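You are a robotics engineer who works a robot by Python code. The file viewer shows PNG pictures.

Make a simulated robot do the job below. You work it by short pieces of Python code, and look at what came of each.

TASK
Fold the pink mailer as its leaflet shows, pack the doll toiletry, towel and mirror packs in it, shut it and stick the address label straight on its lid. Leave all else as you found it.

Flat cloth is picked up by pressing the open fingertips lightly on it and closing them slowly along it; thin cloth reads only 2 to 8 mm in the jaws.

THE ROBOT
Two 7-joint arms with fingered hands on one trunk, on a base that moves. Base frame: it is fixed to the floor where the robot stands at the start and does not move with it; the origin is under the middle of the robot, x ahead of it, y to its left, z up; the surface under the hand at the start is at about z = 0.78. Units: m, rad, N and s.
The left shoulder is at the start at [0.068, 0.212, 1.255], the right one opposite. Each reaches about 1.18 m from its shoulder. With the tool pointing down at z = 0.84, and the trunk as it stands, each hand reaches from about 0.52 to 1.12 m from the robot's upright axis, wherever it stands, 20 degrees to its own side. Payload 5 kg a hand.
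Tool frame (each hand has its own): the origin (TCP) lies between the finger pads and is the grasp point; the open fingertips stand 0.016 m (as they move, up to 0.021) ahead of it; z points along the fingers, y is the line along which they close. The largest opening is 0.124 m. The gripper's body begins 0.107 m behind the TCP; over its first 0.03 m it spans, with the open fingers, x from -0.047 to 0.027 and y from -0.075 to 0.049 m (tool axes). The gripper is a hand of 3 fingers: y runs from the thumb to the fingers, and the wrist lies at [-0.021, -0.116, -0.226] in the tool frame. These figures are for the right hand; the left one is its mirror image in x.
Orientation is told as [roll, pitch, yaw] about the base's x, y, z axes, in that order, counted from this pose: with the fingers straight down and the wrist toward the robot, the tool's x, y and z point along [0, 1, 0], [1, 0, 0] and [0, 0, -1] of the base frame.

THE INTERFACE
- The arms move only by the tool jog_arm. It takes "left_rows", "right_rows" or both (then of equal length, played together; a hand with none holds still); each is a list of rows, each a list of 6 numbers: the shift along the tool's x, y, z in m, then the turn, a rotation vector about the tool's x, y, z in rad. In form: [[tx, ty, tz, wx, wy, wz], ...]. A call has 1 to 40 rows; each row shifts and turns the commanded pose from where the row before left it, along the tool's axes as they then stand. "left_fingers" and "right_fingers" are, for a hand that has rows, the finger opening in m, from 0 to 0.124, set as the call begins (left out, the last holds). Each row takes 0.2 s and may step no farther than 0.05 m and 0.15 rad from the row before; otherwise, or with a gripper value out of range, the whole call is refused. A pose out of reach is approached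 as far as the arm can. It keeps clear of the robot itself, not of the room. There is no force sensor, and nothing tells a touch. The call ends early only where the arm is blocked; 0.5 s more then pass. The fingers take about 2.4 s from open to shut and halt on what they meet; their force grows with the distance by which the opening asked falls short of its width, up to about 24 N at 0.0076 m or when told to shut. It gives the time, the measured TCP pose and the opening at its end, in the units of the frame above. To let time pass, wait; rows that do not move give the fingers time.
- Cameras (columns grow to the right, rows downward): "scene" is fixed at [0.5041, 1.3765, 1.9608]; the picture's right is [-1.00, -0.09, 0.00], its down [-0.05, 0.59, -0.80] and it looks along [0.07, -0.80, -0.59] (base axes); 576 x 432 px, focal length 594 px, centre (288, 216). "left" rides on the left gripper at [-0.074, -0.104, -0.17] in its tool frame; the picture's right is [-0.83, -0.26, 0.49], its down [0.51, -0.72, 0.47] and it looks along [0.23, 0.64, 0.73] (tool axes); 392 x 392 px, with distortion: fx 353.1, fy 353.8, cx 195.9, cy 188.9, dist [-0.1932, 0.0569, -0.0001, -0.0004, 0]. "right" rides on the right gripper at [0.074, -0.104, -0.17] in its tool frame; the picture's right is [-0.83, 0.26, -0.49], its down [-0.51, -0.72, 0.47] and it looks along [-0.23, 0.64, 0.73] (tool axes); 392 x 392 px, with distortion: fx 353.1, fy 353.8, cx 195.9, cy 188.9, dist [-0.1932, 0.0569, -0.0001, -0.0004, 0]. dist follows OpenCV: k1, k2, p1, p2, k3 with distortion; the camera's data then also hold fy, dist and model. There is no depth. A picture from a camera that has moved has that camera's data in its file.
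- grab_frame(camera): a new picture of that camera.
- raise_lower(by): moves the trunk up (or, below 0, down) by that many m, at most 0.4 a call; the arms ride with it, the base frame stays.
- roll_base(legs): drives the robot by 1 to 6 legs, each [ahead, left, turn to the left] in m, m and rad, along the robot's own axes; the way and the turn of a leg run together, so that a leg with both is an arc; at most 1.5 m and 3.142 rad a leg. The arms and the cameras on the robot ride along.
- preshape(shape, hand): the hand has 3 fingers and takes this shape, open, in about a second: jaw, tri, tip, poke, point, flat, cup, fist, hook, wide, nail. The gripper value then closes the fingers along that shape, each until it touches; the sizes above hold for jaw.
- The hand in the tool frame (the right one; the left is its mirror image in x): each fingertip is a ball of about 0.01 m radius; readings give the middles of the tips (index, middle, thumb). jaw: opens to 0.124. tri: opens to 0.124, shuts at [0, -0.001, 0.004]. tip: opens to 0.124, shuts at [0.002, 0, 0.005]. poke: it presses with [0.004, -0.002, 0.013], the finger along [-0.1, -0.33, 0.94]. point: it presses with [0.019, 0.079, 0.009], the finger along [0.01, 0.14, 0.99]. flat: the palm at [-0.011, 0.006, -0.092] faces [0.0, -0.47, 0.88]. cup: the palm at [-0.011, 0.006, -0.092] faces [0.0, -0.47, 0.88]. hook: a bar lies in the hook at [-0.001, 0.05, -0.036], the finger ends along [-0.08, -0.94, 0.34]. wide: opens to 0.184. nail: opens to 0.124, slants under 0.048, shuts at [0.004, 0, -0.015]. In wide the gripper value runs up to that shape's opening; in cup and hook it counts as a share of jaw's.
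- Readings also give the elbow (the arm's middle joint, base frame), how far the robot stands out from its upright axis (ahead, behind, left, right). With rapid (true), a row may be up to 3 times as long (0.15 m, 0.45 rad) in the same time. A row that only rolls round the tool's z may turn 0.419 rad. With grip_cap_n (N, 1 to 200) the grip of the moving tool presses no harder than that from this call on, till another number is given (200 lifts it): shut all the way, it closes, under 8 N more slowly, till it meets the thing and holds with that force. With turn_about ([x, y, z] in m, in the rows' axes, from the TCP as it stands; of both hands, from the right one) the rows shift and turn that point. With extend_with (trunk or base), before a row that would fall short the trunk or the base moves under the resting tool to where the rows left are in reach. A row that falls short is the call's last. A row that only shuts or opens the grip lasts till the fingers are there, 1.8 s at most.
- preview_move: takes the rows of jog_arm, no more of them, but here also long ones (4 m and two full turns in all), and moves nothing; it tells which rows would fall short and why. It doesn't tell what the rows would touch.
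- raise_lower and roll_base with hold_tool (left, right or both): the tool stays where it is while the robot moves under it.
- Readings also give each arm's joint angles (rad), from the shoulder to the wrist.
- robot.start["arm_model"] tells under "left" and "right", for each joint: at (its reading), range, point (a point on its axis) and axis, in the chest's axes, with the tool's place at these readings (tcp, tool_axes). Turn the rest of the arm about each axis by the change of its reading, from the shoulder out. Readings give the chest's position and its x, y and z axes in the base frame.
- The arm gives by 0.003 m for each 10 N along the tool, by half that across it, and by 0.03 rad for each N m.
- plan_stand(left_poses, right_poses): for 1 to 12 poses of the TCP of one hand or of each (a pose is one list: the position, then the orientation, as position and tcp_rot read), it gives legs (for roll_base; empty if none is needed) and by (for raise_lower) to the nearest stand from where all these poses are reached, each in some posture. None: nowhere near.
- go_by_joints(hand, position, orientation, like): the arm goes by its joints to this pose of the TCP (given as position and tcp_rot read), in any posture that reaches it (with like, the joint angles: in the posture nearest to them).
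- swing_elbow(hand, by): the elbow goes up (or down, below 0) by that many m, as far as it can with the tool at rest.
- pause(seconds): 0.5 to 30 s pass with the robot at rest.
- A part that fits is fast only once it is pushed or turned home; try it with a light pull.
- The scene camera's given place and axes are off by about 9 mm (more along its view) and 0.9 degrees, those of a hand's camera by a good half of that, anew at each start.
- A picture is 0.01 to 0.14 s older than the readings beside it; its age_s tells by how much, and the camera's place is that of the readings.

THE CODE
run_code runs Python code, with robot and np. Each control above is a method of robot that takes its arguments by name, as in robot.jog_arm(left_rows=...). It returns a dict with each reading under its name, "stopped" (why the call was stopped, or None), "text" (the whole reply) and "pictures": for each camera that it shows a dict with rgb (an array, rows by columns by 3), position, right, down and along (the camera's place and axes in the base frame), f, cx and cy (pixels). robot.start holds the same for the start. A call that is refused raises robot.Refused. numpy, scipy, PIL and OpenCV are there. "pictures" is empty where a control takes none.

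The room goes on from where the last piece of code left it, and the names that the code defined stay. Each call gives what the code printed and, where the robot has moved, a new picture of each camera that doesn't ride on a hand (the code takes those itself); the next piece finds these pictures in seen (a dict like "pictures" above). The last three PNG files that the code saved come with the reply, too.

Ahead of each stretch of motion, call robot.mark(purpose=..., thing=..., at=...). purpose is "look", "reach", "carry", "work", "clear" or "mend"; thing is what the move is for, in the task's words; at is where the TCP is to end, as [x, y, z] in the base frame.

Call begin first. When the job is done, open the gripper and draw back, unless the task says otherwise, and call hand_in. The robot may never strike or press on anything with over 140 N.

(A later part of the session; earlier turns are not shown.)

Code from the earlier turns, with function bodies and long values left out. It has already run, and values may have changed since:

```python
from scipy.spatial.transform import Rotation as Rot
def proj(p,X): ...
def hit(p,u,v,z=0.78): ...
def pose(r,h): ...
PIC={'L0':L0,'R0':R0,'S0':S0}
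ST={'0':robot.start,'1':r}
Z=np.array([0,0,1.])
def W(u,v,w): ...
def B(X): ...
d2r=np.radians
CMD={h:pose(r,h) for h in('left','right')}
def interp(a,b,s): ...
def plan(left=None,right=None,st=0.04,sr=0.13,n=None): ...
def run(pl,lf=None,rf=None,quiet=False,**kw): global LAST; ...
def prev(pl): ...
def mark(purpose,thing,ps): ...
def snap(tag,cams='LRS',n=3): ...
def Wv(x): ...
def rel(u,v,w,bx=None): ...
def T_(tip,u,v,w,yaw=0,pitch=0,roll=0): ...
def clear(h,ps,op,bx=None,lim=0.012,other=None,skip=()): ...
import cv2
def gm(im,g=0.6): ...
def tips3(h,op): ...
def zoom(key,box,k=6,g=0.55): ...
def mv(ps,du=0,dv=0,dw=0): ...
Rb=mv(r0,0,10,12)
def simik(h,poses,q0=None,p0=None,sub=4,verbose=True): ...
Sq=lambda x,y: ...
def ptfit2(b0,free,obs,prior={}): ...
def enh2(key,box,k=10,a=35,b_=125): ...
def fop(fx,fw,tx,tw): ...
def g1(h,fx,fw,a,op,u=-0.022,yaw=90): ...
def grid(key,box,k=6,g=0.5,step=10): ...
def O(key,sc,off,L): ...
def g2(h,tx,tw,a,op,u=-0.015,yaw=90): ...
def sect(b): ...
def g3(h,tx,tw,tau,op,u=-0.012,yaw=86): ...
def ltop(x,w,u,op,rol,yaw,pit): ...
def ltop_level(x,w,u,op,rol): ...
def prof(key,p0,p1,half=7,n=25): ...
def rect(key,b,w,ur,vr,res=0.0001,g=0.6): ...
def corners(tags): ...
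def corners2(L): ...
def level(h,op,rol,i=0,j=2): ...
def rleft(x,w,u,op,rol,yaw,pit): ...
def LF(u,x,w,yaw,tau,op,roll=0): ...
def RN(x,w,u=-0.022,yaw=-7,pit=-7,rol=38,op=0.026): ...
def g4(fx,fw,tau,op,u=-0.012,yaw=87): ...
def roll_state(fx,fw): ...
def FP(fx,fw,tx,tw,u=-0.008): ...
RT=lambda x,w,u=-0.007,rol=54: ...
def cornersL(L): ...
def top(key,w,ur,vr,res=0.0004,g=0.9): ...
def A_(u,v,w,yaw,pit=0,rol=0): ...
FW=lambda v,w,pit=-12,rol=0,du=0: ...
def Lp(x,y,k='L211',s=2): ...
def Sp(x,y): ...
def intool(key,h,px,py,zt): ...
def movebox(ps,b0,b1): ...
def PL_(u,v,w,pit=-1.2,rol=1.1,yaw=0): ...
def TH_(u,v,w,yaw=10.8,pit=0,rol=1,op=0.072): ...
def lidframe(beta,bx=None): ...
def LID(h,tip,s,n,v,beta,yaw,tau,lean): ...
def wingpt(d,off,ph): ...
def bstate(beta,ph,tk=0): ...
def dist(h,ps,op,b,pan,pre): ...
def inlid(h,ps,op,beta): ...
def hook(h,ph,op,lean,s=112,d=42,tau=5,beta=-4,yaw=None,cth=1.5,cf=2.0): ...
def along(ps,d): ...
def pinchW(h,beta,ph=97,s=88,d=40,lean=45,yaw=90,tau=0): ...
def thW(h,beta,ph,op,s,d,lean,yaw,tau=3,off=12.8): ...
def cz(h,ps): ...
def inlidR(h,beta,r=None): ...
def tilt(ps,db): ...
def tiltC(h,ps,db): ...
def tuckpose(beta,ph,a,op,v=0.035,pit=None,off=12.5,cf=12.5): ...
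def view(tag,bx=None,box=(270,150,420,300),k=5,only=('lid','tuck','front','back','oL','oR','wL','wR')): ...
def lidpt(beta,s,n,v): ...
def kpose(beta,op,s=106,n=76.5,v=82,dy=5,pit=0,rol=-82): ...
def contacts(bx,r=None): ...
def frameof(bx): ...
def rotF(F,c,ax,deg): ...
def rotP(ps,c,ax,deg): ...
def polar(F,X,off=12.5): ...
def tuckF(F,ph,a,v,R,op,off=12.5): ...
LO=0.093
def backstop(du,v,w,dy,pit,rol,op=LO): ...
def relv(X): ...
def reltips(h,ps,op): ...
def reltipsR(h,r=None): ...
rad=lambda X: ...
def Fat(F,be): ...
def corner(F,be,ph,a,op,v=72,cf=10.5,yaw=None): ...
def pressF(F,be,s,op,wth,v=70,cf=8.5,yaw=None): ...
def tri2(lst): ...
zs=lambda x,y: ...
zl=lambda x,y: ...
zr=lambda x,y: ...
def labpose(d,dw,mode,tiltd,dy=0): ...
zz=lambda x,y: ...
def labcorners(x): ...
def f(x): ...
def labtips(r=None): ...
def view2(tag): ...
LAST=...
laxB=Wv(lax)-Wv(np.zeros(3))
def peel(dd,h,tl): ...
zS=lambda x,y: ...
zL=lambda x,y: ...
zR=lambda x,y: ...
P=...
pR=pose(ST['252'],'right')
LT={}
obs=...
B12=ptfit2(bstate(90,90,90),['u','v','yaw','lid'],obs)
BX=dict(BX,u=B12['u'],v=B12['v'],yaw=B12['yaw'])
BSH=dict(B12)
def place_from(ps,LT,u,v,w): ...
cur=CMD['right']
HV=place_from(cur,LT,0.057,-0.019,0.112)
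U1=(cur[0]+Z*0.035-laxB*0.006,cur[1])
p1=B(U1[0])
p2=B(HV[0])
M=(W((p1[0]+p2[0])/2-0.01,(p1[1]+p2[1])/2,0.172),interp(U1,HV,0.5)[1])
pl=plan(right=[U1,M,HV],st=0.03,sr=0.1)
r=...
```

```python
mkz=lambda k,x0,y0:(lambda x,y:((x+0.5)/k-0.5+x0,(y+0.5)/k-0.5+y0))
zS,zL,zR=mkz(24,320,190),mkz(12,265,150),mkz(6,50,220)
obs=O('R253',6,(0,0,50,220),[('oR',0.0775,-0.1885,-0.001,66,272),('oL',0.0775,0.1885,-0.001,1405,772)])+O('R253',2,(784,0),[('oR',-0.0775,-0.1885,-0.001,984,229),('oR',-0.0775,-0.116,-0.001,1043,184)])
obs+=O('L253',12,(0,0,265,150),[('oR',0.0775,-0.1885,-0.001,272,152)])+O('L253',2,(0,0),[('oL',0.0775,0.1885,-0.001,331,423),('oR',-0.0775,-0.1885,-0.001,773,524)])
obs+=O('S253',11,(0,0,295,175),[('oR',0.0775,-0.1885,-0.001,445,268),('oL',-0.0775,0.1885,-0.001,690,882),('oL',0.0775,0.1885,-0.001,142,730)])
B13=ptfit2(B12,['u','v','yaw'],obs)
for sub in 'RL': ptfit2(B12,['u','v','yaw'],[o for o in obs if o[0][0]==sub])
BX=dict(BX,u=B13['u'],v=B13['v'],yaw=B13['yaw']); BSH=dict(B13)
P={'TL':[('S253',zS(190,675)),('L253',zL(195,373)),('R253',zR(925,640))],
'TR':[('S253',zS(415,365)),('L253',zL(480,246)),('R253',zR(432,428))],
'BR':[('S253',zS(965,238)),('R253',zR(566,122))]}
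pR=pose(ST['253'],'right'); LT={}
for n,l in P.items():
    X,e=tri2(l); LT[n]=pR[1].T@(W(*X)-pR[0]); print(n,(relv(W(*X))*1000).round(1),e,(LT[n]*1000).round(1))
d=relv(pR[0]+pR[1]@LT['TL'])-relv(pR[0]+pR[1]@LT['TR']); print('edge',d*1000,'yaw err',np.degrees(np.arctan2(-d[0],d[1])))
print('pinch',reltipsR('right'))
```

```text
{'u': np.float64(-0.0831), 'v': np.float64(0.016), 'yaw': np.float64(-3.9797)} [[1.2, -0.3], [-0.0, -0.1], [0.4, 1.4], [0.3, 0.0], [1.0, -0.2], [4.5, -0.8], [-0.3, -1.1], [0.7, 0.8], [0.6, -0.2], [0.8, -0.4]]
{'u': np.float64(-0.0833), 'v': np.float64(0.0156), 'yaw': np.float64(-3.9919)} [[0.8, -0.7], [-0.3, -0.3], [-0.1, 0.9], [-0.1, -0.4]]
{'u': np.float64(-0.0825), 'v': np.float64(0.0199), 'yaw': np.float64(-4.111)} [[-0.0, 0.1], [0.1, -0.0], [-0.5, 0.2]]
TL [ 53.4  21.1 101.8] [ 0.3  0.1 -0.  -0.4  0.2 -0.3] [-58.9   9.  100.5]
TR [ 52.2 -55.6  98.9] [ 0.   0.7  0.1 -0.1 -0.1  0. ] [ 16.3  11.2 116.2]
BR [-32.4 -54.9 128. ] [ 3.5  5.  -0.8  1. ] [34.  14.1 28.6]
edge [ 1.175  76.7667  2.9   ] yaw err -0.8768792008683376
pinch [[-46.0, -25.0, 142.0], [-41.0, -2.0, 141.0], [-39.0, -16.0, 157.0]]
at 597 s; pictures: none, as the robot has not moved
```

```python
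cur=CMD['right']; act=pose(LAST,'right')
mid=act[0]+act[1]@(LT['TL']+LT['TR'])/2
eu=Wv(rel(1,0,0))-Wv(rel(0,0,0)); evv=Wv(rel(0,1,0))-Wv(rel(0,0,0))
q=rotP(cur,mid,Z,0.7); q=rotP(q,mid,eu,-1.6)
RA=(q[0]+W(*rel(0.0565,-0.019,0.087))-mid,q[1])
def edge(ps):
    a=[relv(ps[0]+(act[0]-cur[0])+(ps[1]@cur[1].T@act[1])@LT[k])*1000 for k in('TL','TR')]; return np.round(a,1).tolist()
print(edge(cur),edge(RA))
PO=0.03
def dab(u,w,v=-0.019): return T_(np.array([0,0,0.0045]),u,v,w,-90,0,0)
LH=dab(0.036,0.124)
lc=CMD['left']
L1=(mv(lc,10,6,14)[0],interp(lc,LH,0.06)[1]); L2=(W(*rel(0.055,0.105,0.125)),interp(lc,LH,0.4)[1]); L3=(W(*rel(0.045,0.04,0.135)),interp(lc,LH,0.8)[1])
pl=plan(left=[L1,L2,L3,LH],st=0.03,sr=0.13); n=len(pl['left']); print(n)
pl['right']=plan(right=[RA],n=n)['right']
for i,ps in enumerate(pl['left']):
    for op in (LO,max(PO,LO-0.012*(i+1))): print(i,round(op,3),reltips('left',mv(ps,-4),op),clear('left',mv(ps,-4),op,bx=BSH,lim=0.02,other=(pl['right'][i],0.0)))
simik('left',pl['left'][1::2]); prev(pl);
print(clear('left',dab(0.036,0.087),PO,bx=BSH,lim=0.03,other=(mv(RA,-4,0,-24),0.0)))
```

```text
[[53.4, 21.1, 101.8], [52.2, -55.6, 98.9]] [[56.6, 19.5, 87.4], [56.4, -57.3, 86.6]]
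12
0 0.093 [[95.0, 81.0, 83.0], [104.0, 89.0, 62.0], [9.0, 153.0, 67.0]] idxT-lid:9 idxT-back:9
0 0.081 [[90.0, 84.0, 83.0], [99.0, 93.0, 61.0], [13.0, 149.0, 68.0]] idxT-lid:5 idxT-back:5 idxT-wL:16 midT-eBL:19 midT-iL:19 idxT-bL:19 midT-oL:20
1 0.093 [[90.0, 73.0, 98.0], [101.0, 82.0, 78.0], [10.0, 152.0, 79.0]] midT-lid:13 midT-back:13
1 0.069 [[81.0, 81.0, 97.0], [92.0, 90.0, 76.0], [19.0, 144.0, 80.0]] midT-lid:4 midT-back:4 midT-wL:11 midT-iL:15 midT-bL:15 midT-eBL:16 thT-oL:18
2 0.093 [[84.0, 66.0, 112.0], [98.0, 75.0, 93.0], [13.0, 152.0, 90.0]] midT-back:17 midT-lid:17
2 0.057 [[72.0, 79.0, 110.0], [86.0, 88.0, 91.0], [25.0, 139.0, 93.0]] midT-lid:7 midT-back:7 midT-wL:14 midT-iL:17 midT-bL:17 thT-oL:18
3 0.093 [[79.0, 59.0, 126.0], [94.0, 68.0, 109.0], [15.0, 151.0, 103.0]] 
3 0.045 [[64.0, 78.0, 122.0], [80.0, 87.0, 105.0], [30.0, 132.0, 107.0]] midT-back:19 midT-lid:19
4 0.093 [[73.0, 51.0, 137.0], [90.0, 59.0, 121.0], [18.0, 148.0, 113.0]] 
4 0.033 [[56.0, 76.0, 132.0], [74.0, 84.0, 116.0], [34.0, 123.0, 118.0]] 
5 0.093 [[66.0, 35.0, 138.0], [85.0, 43.0, 125.0], [20.0, 137.0, 115.0]] 
5 0.03 [[51.0, 63.0, 133.0], [71.0, 71.0, 119.0], [35.0, 110.0, 120.0]] 
6 0.093 [[59.0, 20.0, 139.0], [80.0, 27.0, 127.0], [23.0, 126.0, 117.0]] 
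6 0.03 [[47.0, 49.0, 134.0], [68.0, 56.0, 122.0], [35.0, 97.0, 122.0]] 
7 0.093 [[52.0, 5.0, 139.0], [75.0, 12.0, 130.0], [26.0, 114.0, 120.0]] 
7 0.03 [[43.0, 35.0, 134.0], [65.0, 41.0, 125.0], [35.0, 85.0, 125.0]] 
8 0.093 [[46.0, -9.0, 139.0], [69.0, -4.0, 132.0], [28.0, 103.0, 124.0]] 
8 0.03 [[38.0, 22.0, 135.0], [62.0, 26.0, 128.0], [36.0, 72.0, 127.0]] 
9 0.093 [[38.0, -27.0, 136.0], [63.0, -24.0, 132.0], [30.0, 86.0, 126.0]] 
9 0.03 [[34.0, 4.0, 133.0], [58.0, 7.0, 129.0], [35.0, 55.0, 128.0]] 
10 0.093 [[31.0, -51.0, 130.0], [55.0, -50.0, 128.0], [31.0, 62.0, 125.0]] 
10 0.03 [[28.0, -20.0, 129.0], [53.0, -18.0, 126.0], [34.0, 31.0, 127.0]] 
11 0.093 [[23.0, -75.0, 124.0], [48.0, -75.0, 124.0], [32.0, 38.0, 125.0]] 
11 0.03 [[23.0, -44.0, 124.0], [48.0, -44.0, 124.0], [32.0, 7.0, 125.0]] 
0 [-46.  -6. -55.] [ 1.93  0.27 -2.23  0.96  0.31  0.9   2.2 ] dq 0.1 elbow [-0.3   0.53  0.42] wrist [0.03 0.36 0.18]
1 [-56.  -9. -44.] [ 2.03  0.24 -2.26  1.    0.21  0.9   2.12] dq 0.1 elbow [-0.29  0.52  0.46] wrist [0.04 0.33 0.24]
2 [-66. -10. -33.] [ 2.1   0.2  -2.29  1.04  0.12  0.87  2.03] dq 0.09 elbow [-0.29  0.5   0.5 ] wrist [0.04 0.29 0.28]
3 [-76.  -8. -21.] [ 2.16  0.13 -2.31  1.07  0.03  0.82  1.95] dq 0.09 elbow [-0.29  0.47  0.52] wrist [0.03 0.24 0.32]
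4 [-85.  -5. -10.] [ 2.22  0.06 -2.34  1.12 -0.06  0.75  1.88] dq 0.09 elbow [-0.29  0.44  0.55] wrist [0.01 0.18 0.34]
5 [-94.   0.   0.] [ 2.27 -0.05 -2.37  1.15 -0.15  0.65  1.83] dq 0.11 elbow [-0.29  0.38  0.57] wrist [-0.02  0.11  0.35]
every row is in reach
left fingertips at the last pose, as now bent (base frame): [[0.451, -0.184, 0.904], [0.474, -0.192, 0.904], [0.495, -0.079, 0.905]]
right fingertips at the last pose, as now bent (base frame): [[0.404, -0.116, 0.911], [0.415, -0.097, 0.909], [0.412, -0.111, 0.925]]
midT-lid:2 midT-back:16 idx-OTHERthT:57
at 597 s; pictures: scene
```

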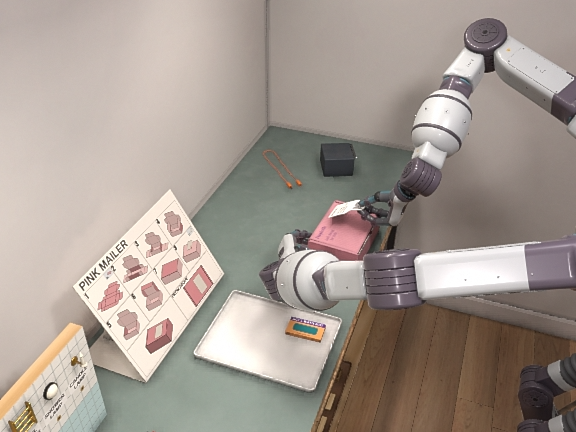

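```python
tp=tips3('left',PO); cpt=(tp[1]+tp[2])/2
R0=Rb(BX['yaw']-90,0,0); d=R0@(tp[2]-tp[1]); ang=np.degrees(np.arctan2(d@eu,d@evv)); R0=Rot.from_rotvec(Z*d2r(ang)).as_matrix()@R0
def dab(u,w,tl=0,v=-0.019):
    R=Rot.from_rotvec(evv*d2r(tl)).as_matrix()@R0; return (W(*rel(u,v,w))-R@cpt,R)
print(ang,reltips('left',dab(0.047,0.087,20),PO),reltips('left',dab(0.047,0.087,0),PO))
LH=mv(dab(0.047,0.118,20),4.5,1,0)
L1=(mv(lc,15,6,16)[0],interp(lc,LH,0.05)[1]); L2=(W(*rel(0.062,0.105,0.13)),interp(lc,LH,0.4)[1]); L3=(W(*rel(0.052,0.04,0.135)),interp(lc,LH,0.8)[1])
pl=plan(left=[L1,L2,L3,LH],st=0.03,sr=0.13); n=len(pl['left']); print(n)
pl['right']=plan(right=[RA],n=6)['right']+[RA]*(n-6)
worst=[]
for i,ps in enumerate(pl['left']):
    for op in (LO,max(PO,LO-0.012*(i+1))):
        c=clear('left',mv(ps,-4.5),op,bx=BSH,lim=0.012,other=(pl['right'][i],0.0))
        if c: print(i,op,c); worst+=[int(t.split(':')[1]) for t in c.split()]
simik('left',pl['left'][1::3]+[LH,dab(0.047,0.087,0),dab(-0.045,0.087,0)]); r=prev(pl)
if 'every row' in r['text'] and (not worst or min(worst)>=5):
    mark('carry','the address label to the mailer lid',mv(RA,-4,0,-24))
    r=run(pl,lf=PO); print(reltipsR('left'),reltipsR('right'))
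    snap('254')
    a=np.hstack([zoom('L254',(0,0,392,392),2,0.8),zoom('R254',(0,0,392,392),2,0.8)]); cv2.imwrite('b.png',cv2.cvtColor(a,cv2.COLOR_RGB2BGR))
    cv2.imwrite('a.png',cv2.cvtColor(zoom('S254',(295,175,415,265),11,0.9),cv2.COLOR_RGB2BGR))
```

```text
-17.645422449096017 [[24.0, -38.0, 95.0], [47.0, -45.0, 87.0], [47.0, 7.0, 87.0]] [[23.0, -38.0, 87.0], [47.0, -45.0, 87.0], [47.0, 7.0, 88.0]]
12
0 0.081 idxT-lid:9 idxT-back:9
1 0.069 midT-lid:8 midT-back:8
2 0.056999999999999995 midT-back:11 midT-lid:11
0 [-47.  -6. -60.] [ 1.88  0.23 -2.22  0.83  0.33  1.04  2.24] dq 0.2 elbow [-0.3   0.51  0.4 ] wrist [0.05 0.36 0.17]
1 [-66. -11. -48.] [ 1.94  0.11 -2.24  0.68  0.2   1.26  2.11] dq 0.22 elbow [-0.29  0.46  0.42] wrist [0.09 0.32 0.24]
2 [-86. -12. -35.] [ 1.93 -0.06 -2.28  0.47  0.08  1.44  1.94] dq 0.21 elbow [-0.29  0.38  0.42] wrist [0.11 0.23 0.28]
3 [-105.   -8.  -23.] [ 1.81 -0.35 -2.34 -0.04 -0.06  1.73  1.73] dq 0.51 elbow [-0.33  0.24  0.36] wrist [0.1  0.13 0.31]
4 [-111.   -6.  -19.] [ 1.84 -0.37 -2.36  0.05 -0.09  1.68  1.66] dq 0.09 elbow [-0.33  0.24  0.38] wrist [0.09 0.1  0.32]
5 [-112.    0.    0.] [ 1.6  -0.54 -2.58 -0.46 -0.08  1.65  1.45] dq 0.51 elbow [-0.4   0.17  0.29] wrist [0.04 0.09 0.31]
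6 [-112.    0.    0.] [ 1.32 -0.74 -2.64 -1.   -0.22  1.88  1.38] dq 0.54 elbow [-0.51  0.09  0.24] wrist [-0.08  0.1   0.32]
left hand would fall short: row 12 (row 12: the arm is stretched; short by 0.024 m and 0.122 rad; the last pose is in reach with the trunk moved by -0.05 m; with extend_with the robot looks for a place from which the rows are in reach)
left fingertips at the last pose, as now bent (base frame): [[0.447, -0.174, 0.908], [0.465, -0.188, 0.901], [0.519, -0.086, 0.895]]
right fingertips at the last pose, as now bent (base frame): [[0.404, -0.116, 0.91], [0.415, -0.096, 0.909], [0.412, -0.11, 0.925]]
at 597 s; pictures: scene
```

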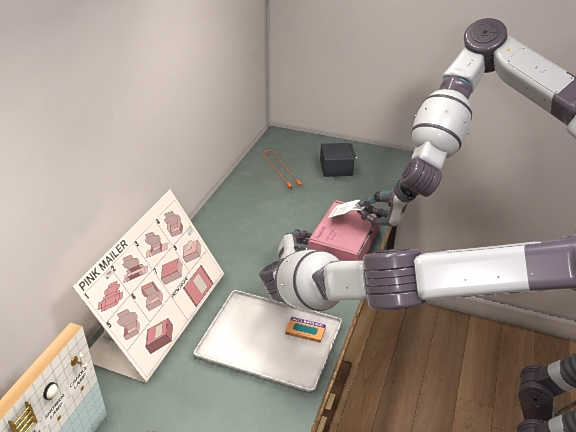

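```python
PO=0.034; tp=tips3('left',PO); cpt=(tp[0]+tp[2])/2
R0=Rb(BX['yaw']-90,0,0); d=R0@(tp[2]-tp[0]); ang=np.degrees(np.arctan2(d@eu,d@evv)); R0=Rot.from_rotvec(Z*d2r(ang)).as_matrix()@R0
print(ang,reltips('left',dab(0.047,0.087,-6),PO),reltips('left',dab(0.047,0.087,0),PO))
LH=mv(dab(0.047,0.116,-6),4.5,1,0)
L1=(mv(lc,15,6,16)[0],interp(lc,LH,0.05)[1]); L2=(W(*rel(0.062,0.105,0.13)),interp(lc,LH,0.4)[1]); L3=(W(*rel(0.055,0.04,0.135)),interp(lc,LH,0.8)[1])
pl=plan(left=[L1,L2,L3,LH],st=0.03,sr=0.13); n=len(pl['left']); print(n)
pl['right']=plan(right=[RA],n=6)['right']+[RA]*(n-6)
worst=[]
for i,ps in enumerate(pl['left']):
    for op in (LO,max(PO,LO-0.012*(i+1))):
        c=clear('left',mv(ps,-4.5),op,bx=BSH,lim=0.012,other=(pl['right'][i],0.0))
        if c: print(i,op,c); worst+=[int(t.split(':')[1]) for t in c.split()]
print('press:',clear('left',dab(0.047,0.086,-6),PO,bx=BSH,lim=0.03,other=(mv(RA,0,0,-24),0.0)))
simik('left',pl['left'][1::3]+[LH,dab(0.047,0.087,-6),dab(-0.045,0.087,0)]); r=prev(pl)
if 'every row' in r['text'] and (not worst or min(worst)>=5):
    mark('carry','the address label to the mailer lid',mv(RA,-4,0,-24))
    r=run(pl,lf=PO); print(reltipsR('left'),reltipsR('right'))
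    snap('254')
    a=np.hstack([zoom('L254',(0,0,392,392),2,0.8),zoom('R254',(0,0,392,392),2,0.8)]); cv2.imwrite('b.png',cv2.cvtColor(a,cv2.COLOR_RGB2BGR))
    cv2.imwrite('a.png',cv2.cvtColor(zoom('S254',(295,175,415,265),11,0.9),cv2.COLOR_RGB2BGR))
```

```text
9.41098191754312 [[47.0, -47.0, 87.0], [72.0, -42.0, 89.0], [47.0, 9.0, 87.0]] [[47.0, -47.0, 87.0], [72.0, -42.0, 87.0], [47.0, 9.0, 88.0]]
12
0 0.081 idxT-back:10 idxT-lid:10
1 0.069 midT-lid:10 midT-back:10
press: idxT-lid:0 midT-back:3 th-OTHERthT:58
0 [-44.  -6. -55.] [ 1.94  0.28 -2.23  0.98  0.32  0.86  2.21] dq 0.09 elbow [-0.3   0.54  0.42] wrist [0.03 0.36 0.19]
1 [-56.  -9. -37.] [ 2.1   0.25 -2.29  1.1   0.18  0.78  2.1 ] dq 0.16 elbow [-0.29  0.53  0.5 ] wrist [0.03 0.32 0.28]
2 [-69.  -8. -18.] [ 2.2   0.16 -2.34  1.18  0.04  0.63  1.99] dq 0.14 elbow [-0.29  0.48  0.54] wrist [0.01 0.24 0.32]
3 [-81.  -3.   0.] [ 2.29  0.02 -2.4   1.24 -0.09  0.46  1.92] dq 0.17 elbow [-0.29  0.42  0.58] wrist [-0.03  0.15  0.34]
4 [-85.  -1.   6.] [ 2.31 -0.05 -2.42  1.24 -0.14  0.41  1.92] dq 0.07 elbow [-0.3   0.38  0.59] wrist [-0.05  0.11  0.35]
5 [-85.  -1.   6.] [ 2.26 -0.06 -2.43  1.24 -0.15  0.38  1.91] dq 0.04 elbow [-0.29  0.38  0.57] wrist [-0.05  0.11  0.32]
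6 [-85.   0.   0.] [ 2.34 -0.02 -2.44  1.48 -0.12  0.3   1.97] dq 0.24 elbow [-0.3   0.4   0.61] wrist [-0.12  0.12  0.32]
every row is in reach
left fingertips at the last pose, as now bent (base frame): [[0.479, -0.193, 0.896], [0.502, -0.196, 0.898], [0.506, -0.081, 0.896]]
right fingertips at the last pose, as now bent (base frame): [[0.404, -0.116, 0.91], [0.415, -0.096, 0.909], [0.412, -0.11, 0.925]]
t 600.7 stopped None
left [-0.0327 -0.0076  0.12  ] [-84.2  -1.1   6.3] err mm [-3.8 -2.2 -0.4] deg 0.6 open 0.0335 elbow [-0.28  0.42  0.55] q [2.201, 0.047, -2.208, 1.248, -0.679, 0.456, 2.281]
   tips [[-0.0392, -0.0361, 0.1149], [-0.014, -0.033, 0.1174], [-0.0351, 0.0197, 0.1155]]
right [-0.1287  0.0008  0.1368] [179.5  68.9  14.7] err mm [-2.2 -0.6 -0.9] deg 0.2 open 0.0002 elbow [-0.37 -0.27  0.57] q [-0.819, 2.461, 0.806, 2.155, 0.86, -1.203, -1.196]
   tips [[-0.1288, -0.0098, 0.13], [-0.1224, 0.0137, 0.1285], [-0.1222, 0.0002, 0.1448]]
EXTRA ["left joints allow a turn about the tool's z of: [1.222, -0.349]", "right joints allow a turn about the tool's z of: [2.967, -0.873]"]
[[47.0, -49.0, 115.0], [72.0, -44.0, 117.0], [48.0, 7.0, 115.0]] [[-44.0, -29.0, 130.0], [-39.0, -5.0, 129.0], [-38.0, -19.0, 145.0]]
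at 601 s; pictures: scene, b.png, a.png
```

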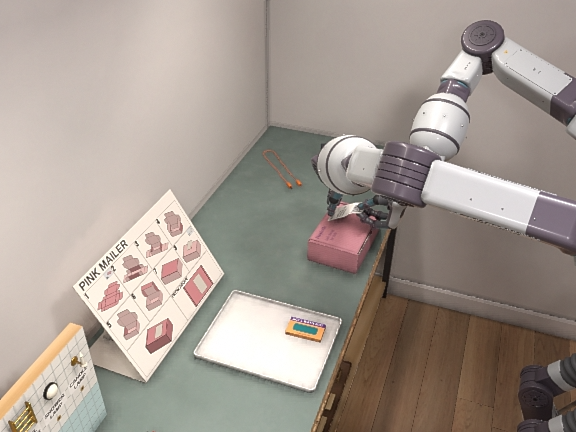

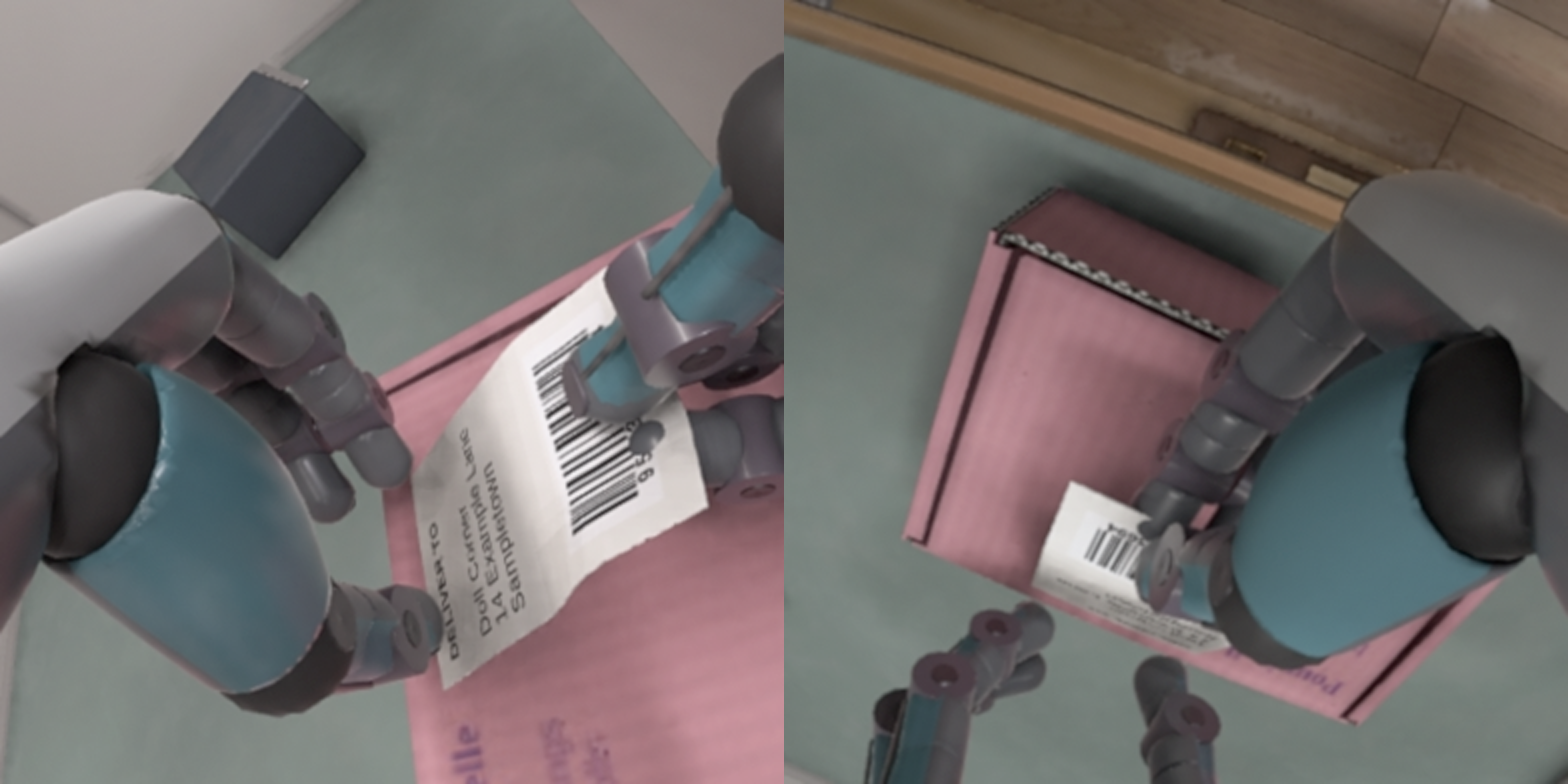

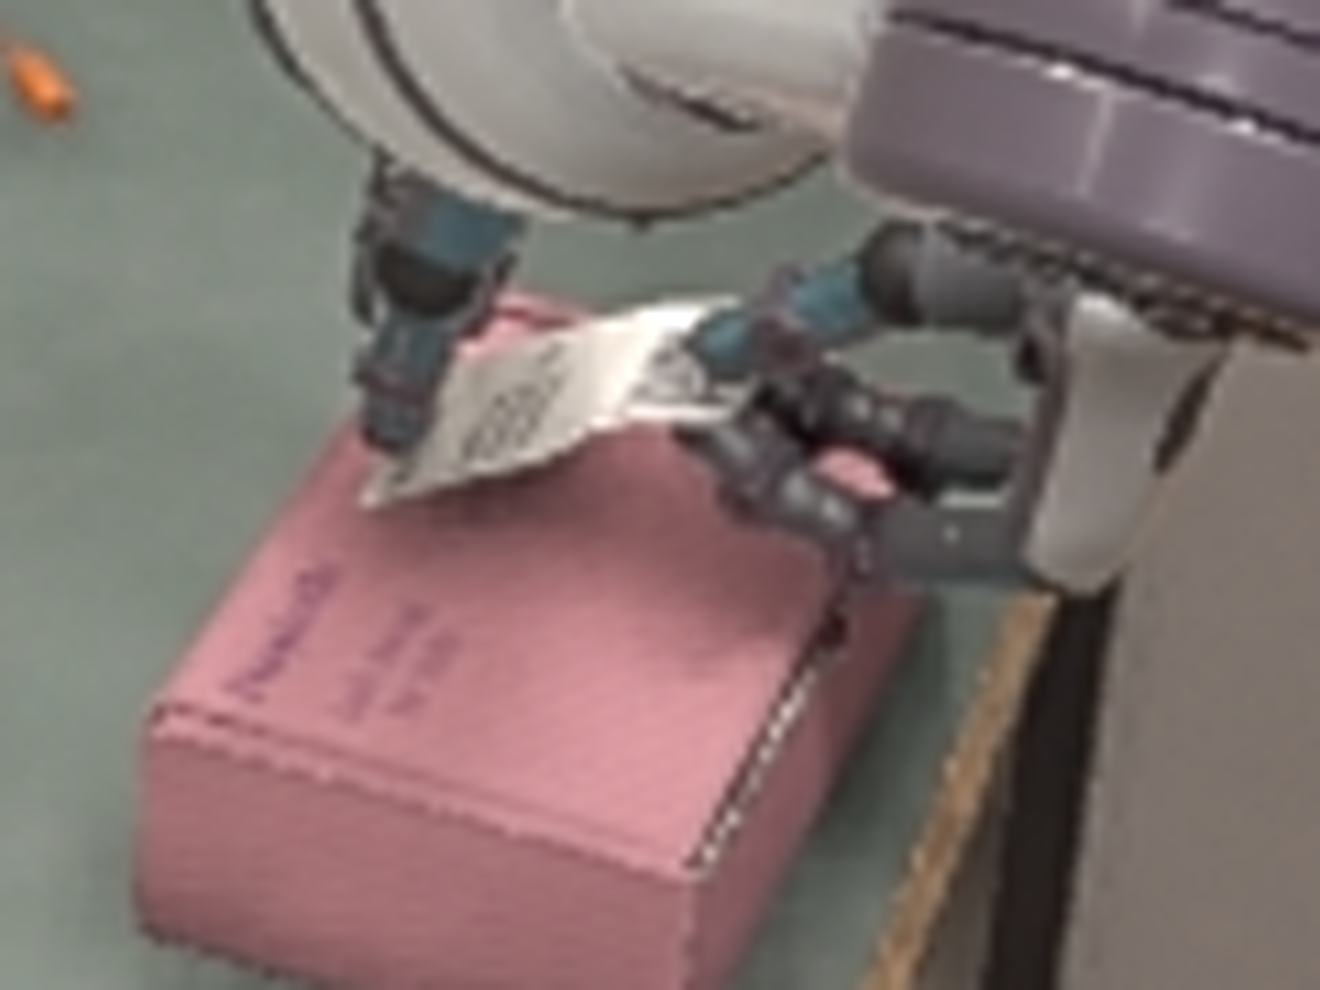

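```python
cv2.imwrite('b.png',cv2.cvtColor(zoom('L254',(175,110,392,392),5,0.9),cv2.COLOR_RGB2BGR))
cv2.imwrite('c.png',cv2.cvtColor(zoom('R254',(50,225,310,375),6,0.9),cv2.COLOR_RGB2BGR))
```

```text
at 601 s; pictures: b.png, c.png
```

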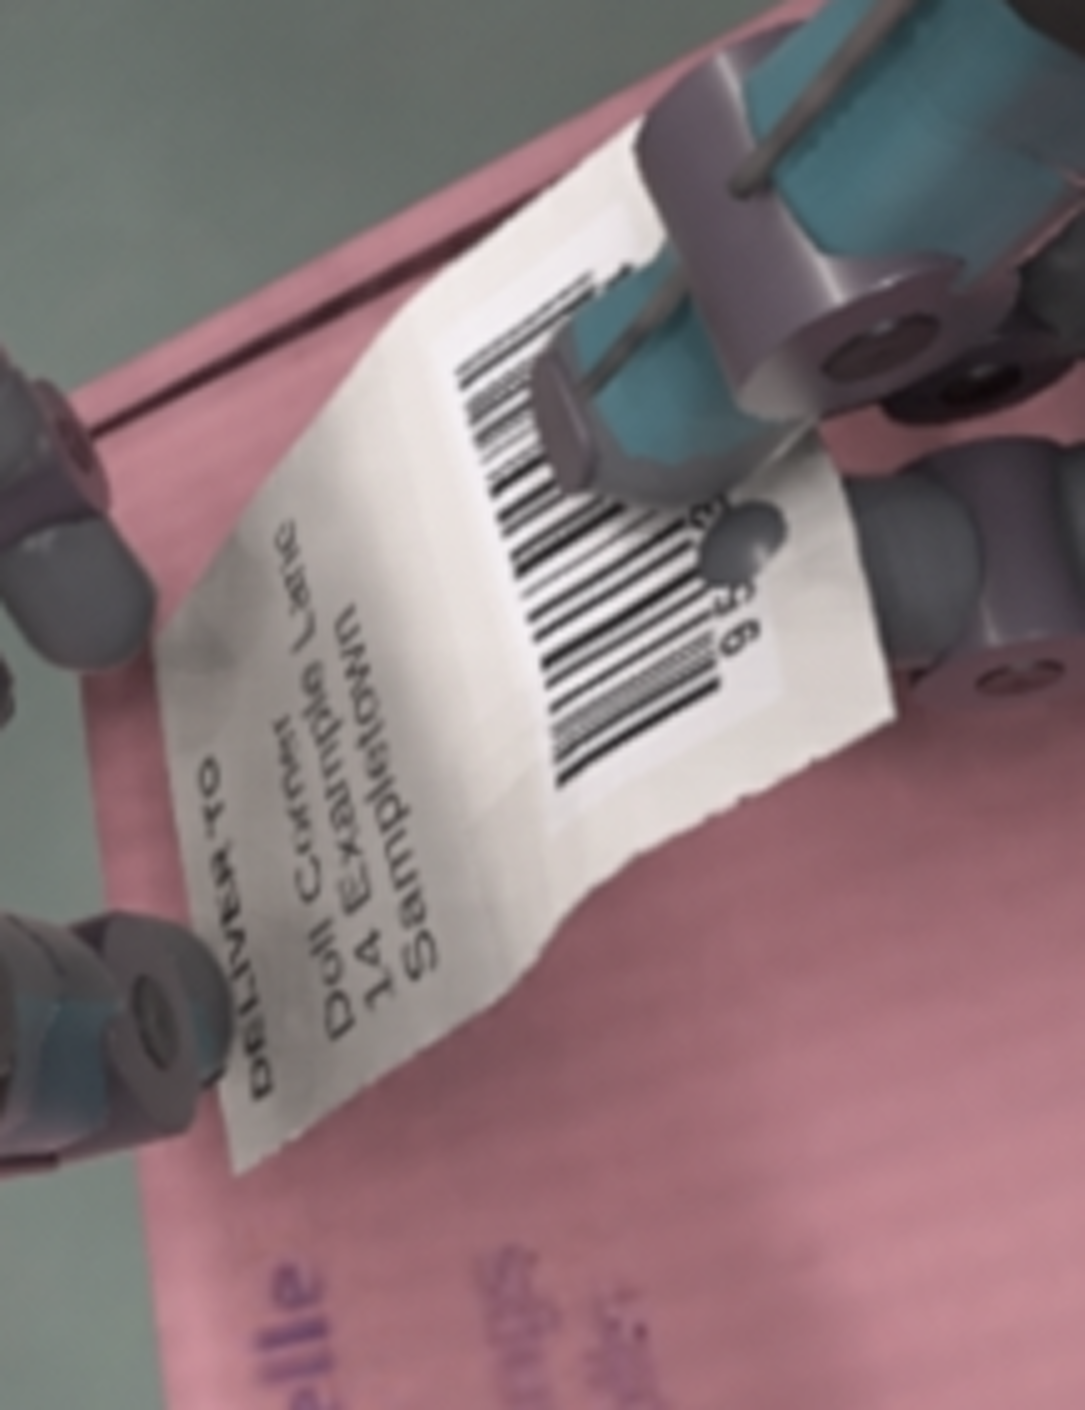

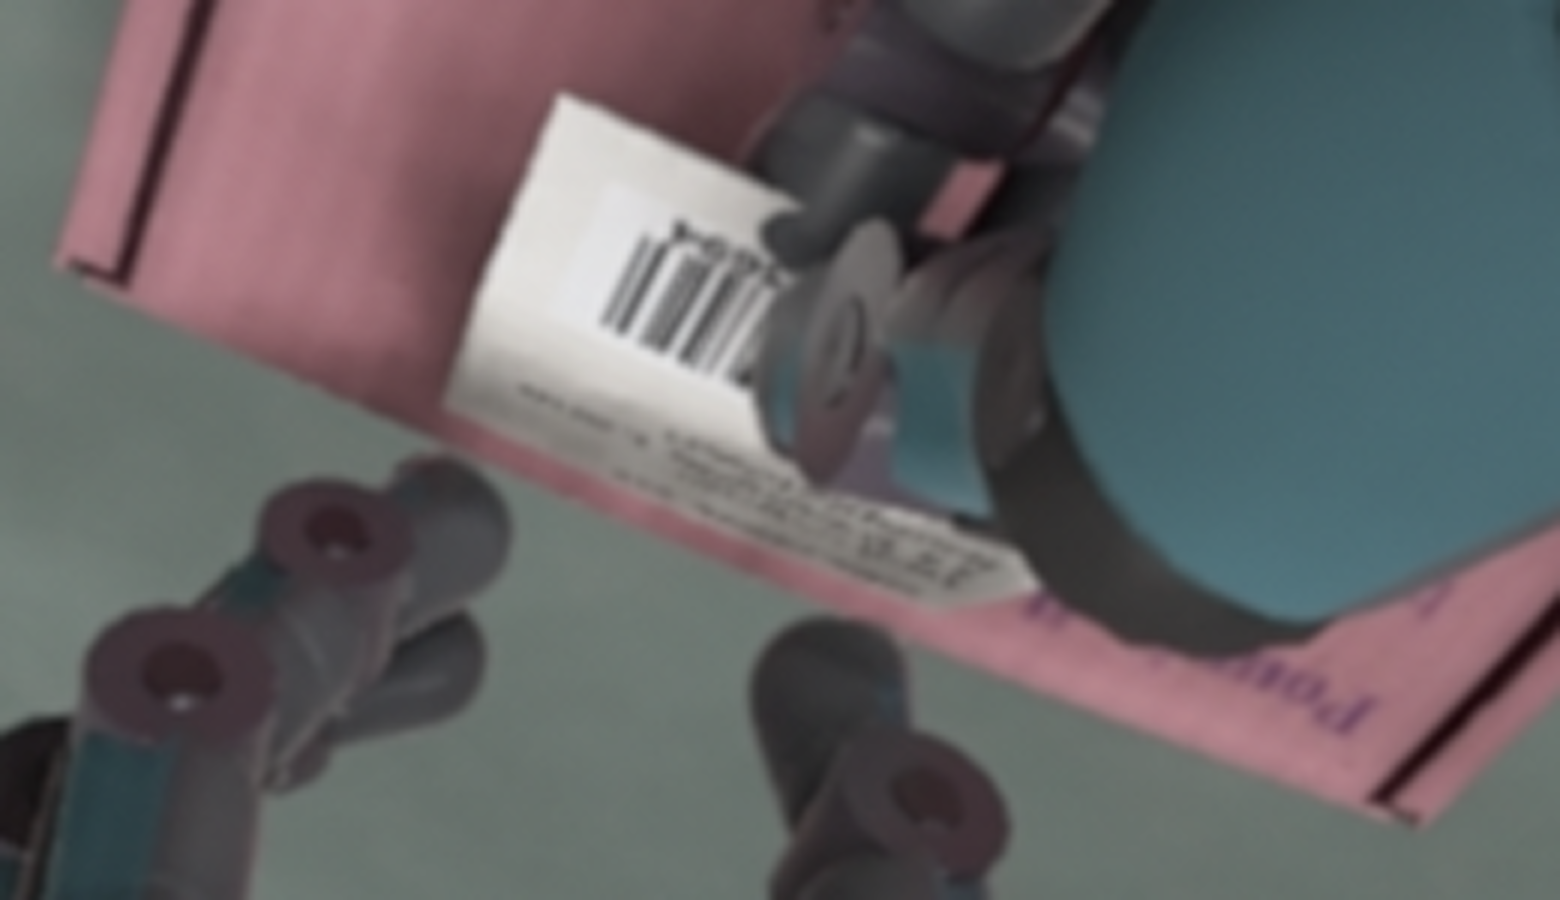

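```python
zL,zR,zS=mkz(5,175,110),mkz(6,50,225),mkz(11,295,175)
obs=O('R254',6,(0,0,50,225),[('oR',0.0775,-0.1885,-0.001,54,266),('oL',0.0775,0.1885,-0.001,1422,830)])+O('R254',2,(784,0),[('oR',-0.0775,-0.1885,-0.001,990,231),('oR',-0.0775,-0.116,-0.001,1056,187)])
obs+=O('S254',11,(0,0,295,175),[('oL',-0.0775,0.1885,-0.001,692,882),('oL',0.0775,0.1885,-0.001,142,730),('oL',0.0775,0.116,-0.001,135,925)])
B14=ptfit2(B13,['u','v','yaw'],obs)
BX=dict(BX,u=B14['u'],v=B14['v'],yaw=B14['yaw']); BSH=dict(B14)
P={'TL':[('S254',zS(358,507)),('L254',zL(236,1177)),('R254',zR(935,614))],
'TR':[('L254',zL(154,645)),('R254',zR(443,403))]}
EX={}
for n,l in P.items():
    X,e=tri2(l); EX[n]=relv(W(*X)); print(n,(EX[n]*1000).round(1),e)
d=EX['TL']-EX['TR']; print('edge',d*1000,'yaw err',np.degrees(np.arctan2(-d[0],d[1])))
h=[relv(hit(PIC['L254'],*zL(x,y),0.78+0.0748)) for x,y in ((78,680),(103,905),(138,1165),(168,1400))]; print(np.round(np.array(h)*1000,1))
h=[relv(hit(PIC['L254'],*zL(x,y),0.78+0.0748)) for x,y in ((72,395),(400,210),(795,2))]; print(np.round(np.array(h)*1000,1))
```

```text
{'u': np.float64(-0.0843), 'v': np.float64(0.0166), 'yaw': np.float64(-4.1242)} [[0.1, 0.3], [-0.4, 1.2], [0.4, 0.5], [-0.4, -1.0], [0.7, 0.0], [1.0, -0.3], [0.9, 0.7]]
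TL [58.9 22.3 84.7] [-1.1  1.5  0.4 -0.5 -0.   0.8]
TR [ 61.2 -55.6  82.2] [ 0.6  0.3 -0.6  0.5]
edge [-2.311  77.9356  2.5   ] yaw err 1.6984646927541012
[[ 81.  -60.6  74.8]
 [ 81.1 -23.2  74.8]
 [ 80.4  15.1  74.8]
 [ 80.1  46.1  74.8]]
[[  75.5 -114.    74.8]
 [   9.2 -115.6   74.8]
 [ -59.1 -114.6   74.8]]
at 601 s; pictures: none, as the robot has not moved
```

```python
cur=CMD['right']; mid=W(*rel(0.059,-0.017,0.0835))
q=rotP(cur,mid,Z,-0.6); q=rotP(q,mid,eu,-1.0)
R1_=mv(q,-1,-1,-9); R2_=mv(q,-3.5,-1,-19)
print(clear('right',R2_,0.0,bx=BSH,lim=0.03),'|',clear('right',R2_,0.014,bx=BSH,lim=0.03))
LD=mv(CMD['left'],-1,1.5,-30.5)
rr=plan(right=[R1_,R2_],n=4)['right']; ll=plan(left=[mv(CMD['left'],-1,1.5,-22),LD],st=0.007)['left']
pl={'right':rr+[R2_]*(len(ll)-1),'left':[CMD['left']]*3+ll}; print(len(pl['left']),len(pl['right']))
r=prev(pl)
mark('work','stick the address label on the mailer lid',LD)
r=run(pl); print(reltipsR('left'),reltipsR('right'),LAST['left_fingertips'])
snap('255')
def view3(tag):
    a=np.hstack([zoom('L'+tag,(0,0,392,392),2,0.8),zoom('R'+tag,(0,0,392,392),2,0.8)]); cv2.imwrite('b.png',cv2.cvtColor(a,cv2.COLOR_RGB2BGR))
    cv2.imwrite('a.png',cv2.cvtColor(zoom('S'+tag,(295,185,415,275),10,0.9),cv2.COLOR_RGB2BGR))
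view3('255')
```

```text
mid-front:9 mid-tuck:15 mid-lid:15 | mid-front:6 mid-lid:11 mid-tuck:11
8 8
every row is in reach
left fingertips at the last pose, as now bent (base frame): [[0.483, -0.162, 0.865], [0.507, -0.166, 0.867], [0.5, -0.11, 0.866]]
right fingertips at the last pose, as now bent (base frame): [[0.4, -0.115, 0.891], [0.412, -0.095, 0.89], [0.409, -0.108, 0.906]]
t 602.7 stopped None
right [-0.1315  0.0028  0.1177] [181.1  69.3  17.4] err mm [-1.6  0.2 -1. ] deg 0.5 open 0.0002 elbow [-0.36 -0.26  0.56] q [-0.855, 2.492, 0.794, 2.136, 0.831, -1.218, -1.15]
   tips [[-0.1318, -0.0078, 0.111], [-0.1255, 0.0151, 0.1091], [-0.1251, 0.0023, 0.1258]]
left [-0.0328 -0.0042  0.0928] [-84.2  -0.8   6.3] err mm [-3.  -0.3  2.9] deg 0.6 open 0.0345 elbow [-0.29  0.42  0.53] q [2.164, 0.04, -2.22, 1.229, -0.684, 0.44, 2.265]
   tips [[-0.0393, -0.0326, 0.0875], [-0.0141, -0.0296, 0.09], [-0.0356, 0.0227, 0.0888]]
EXTRA ["left joints allow a turn about the tool's z of: [1.222, -0.349]", "right joints allow a turn about the tool's z of: [2.967, -0.698]"]
[[48.0, -46.0, 88.0], [73.0, -41.0, 90.0], [48.0, 10.0, 89.0]] [[-46.0, -28.0, 111.0], [-41.0, -4.0, 109.0], [-40.0, -17.0, 126.0]] [[-0.0099, 0.0276, 0.0046], [0.0156, 0.0271, 0.0049], [-0.0005, -0.0271, 0.0036]]
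at 603 s; pictures: scene, b.png, a.png
```

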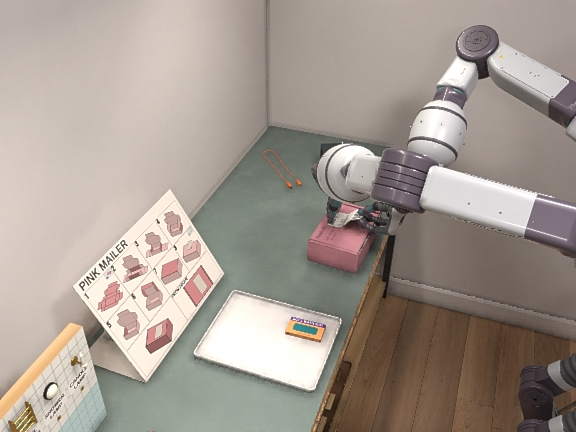

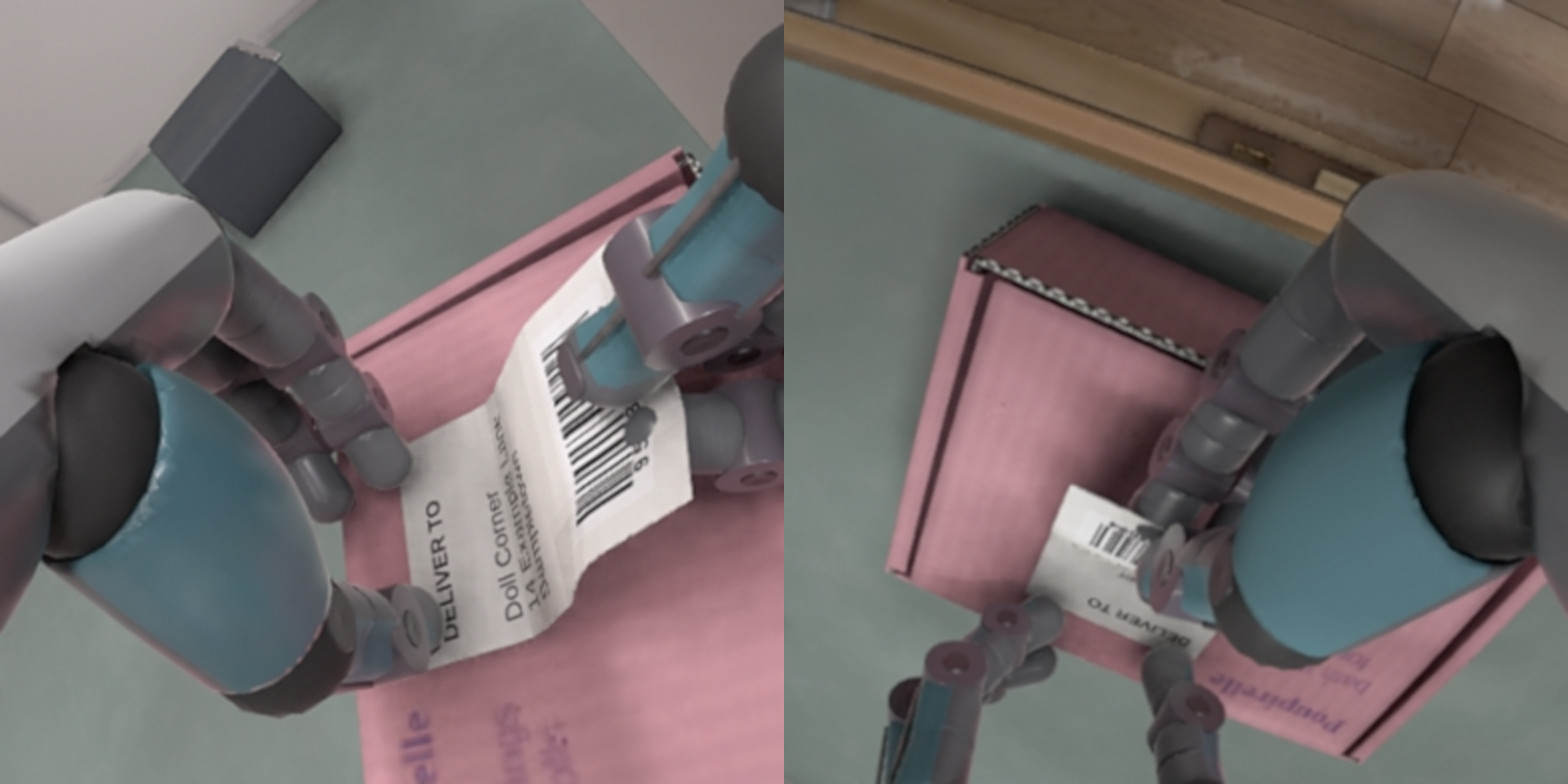

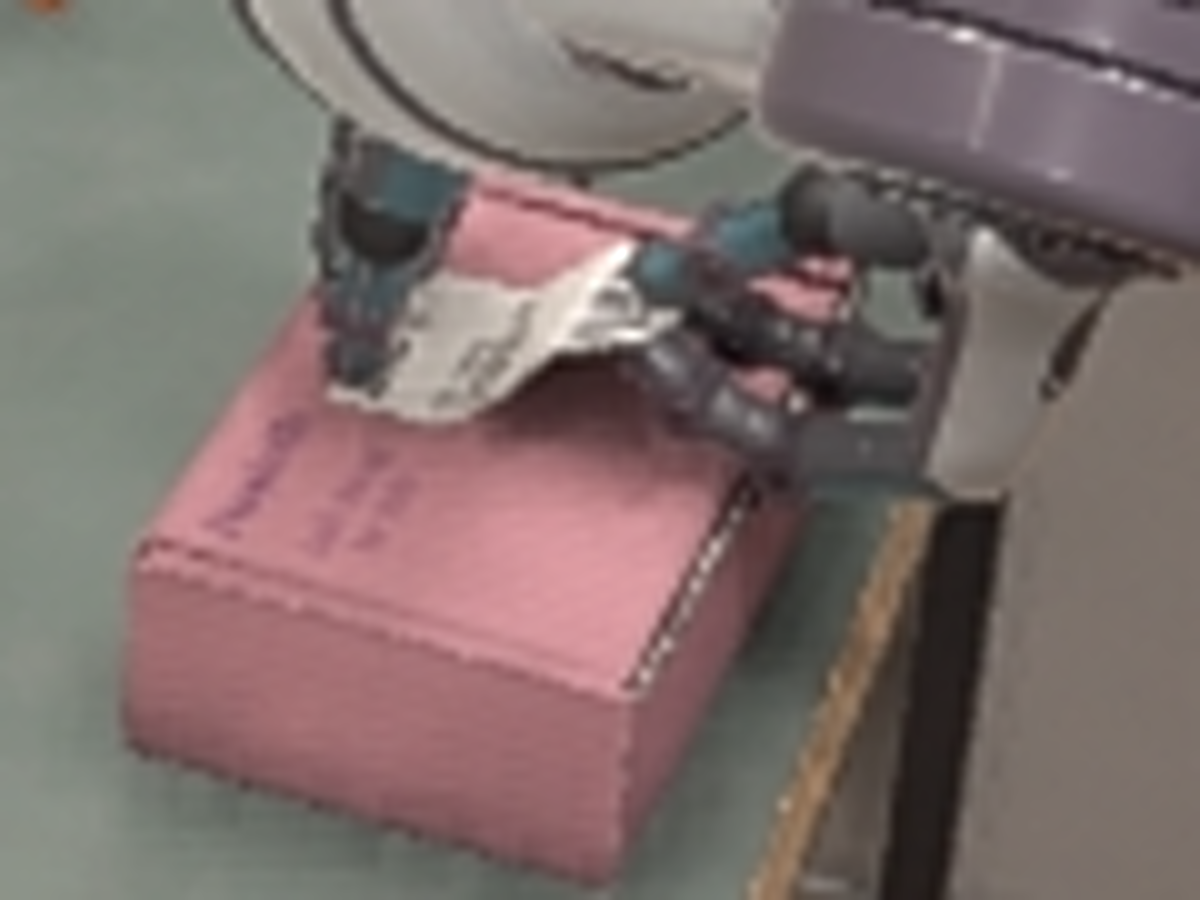

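```python
def toprel(key,w,ur=(-0.09,0.09),vr=(-0.125,0.125),res=0.0002,g=0.9,grid=True):
    vs=np.arange(vr[1],vr[0],-res); us=np.arange(ur[1],ur[0],-res); VV,UU=np.meshgrid(vs,us)
    c,s=np.cos(d2r(BX['yaw'])),np.sin(d2r(BX['yaw']))
    P=np.c_[BX['u']+c*UU.ravel()-s*VV.ravel(),BX['v']+s*UU.ravel()+c*VV.ravel(),np.full(UU.size,w)]
    px=proj(PIC[key],Wv(P)).astype(np.float32).reshape(UU.shape+(2,))
    im=cv2.remap(gm(PIC[key]['rgb'],g),px[...,0],px[...,1],cv2.INTER_CUBIC)
    if grid:
        pt=lambda u,v:(int((vr[1]-v)/res),int((ur[1]-u)/res))
        cv2.rectangle(im,pt(0.057,0.019),pt(-0.057,-0.057),(0,255,0),1); cv2.rectangle(im,pt(0.0775,0.117),pt(-0.0775,-0.117),(0,120,255),1)
    return im
cv2.imwrite('a.png',cv2.cvtColor(toprel('L255',0.0752),cv2.COLOR_RGB2BGR))
cv2.imwrite('b.png',cv2.cvtColor(toprel('R255',0.0752),cv2.COLOR_RGB2BGR))
```

```text
at 603 s; pictures: a.png, b.png
```

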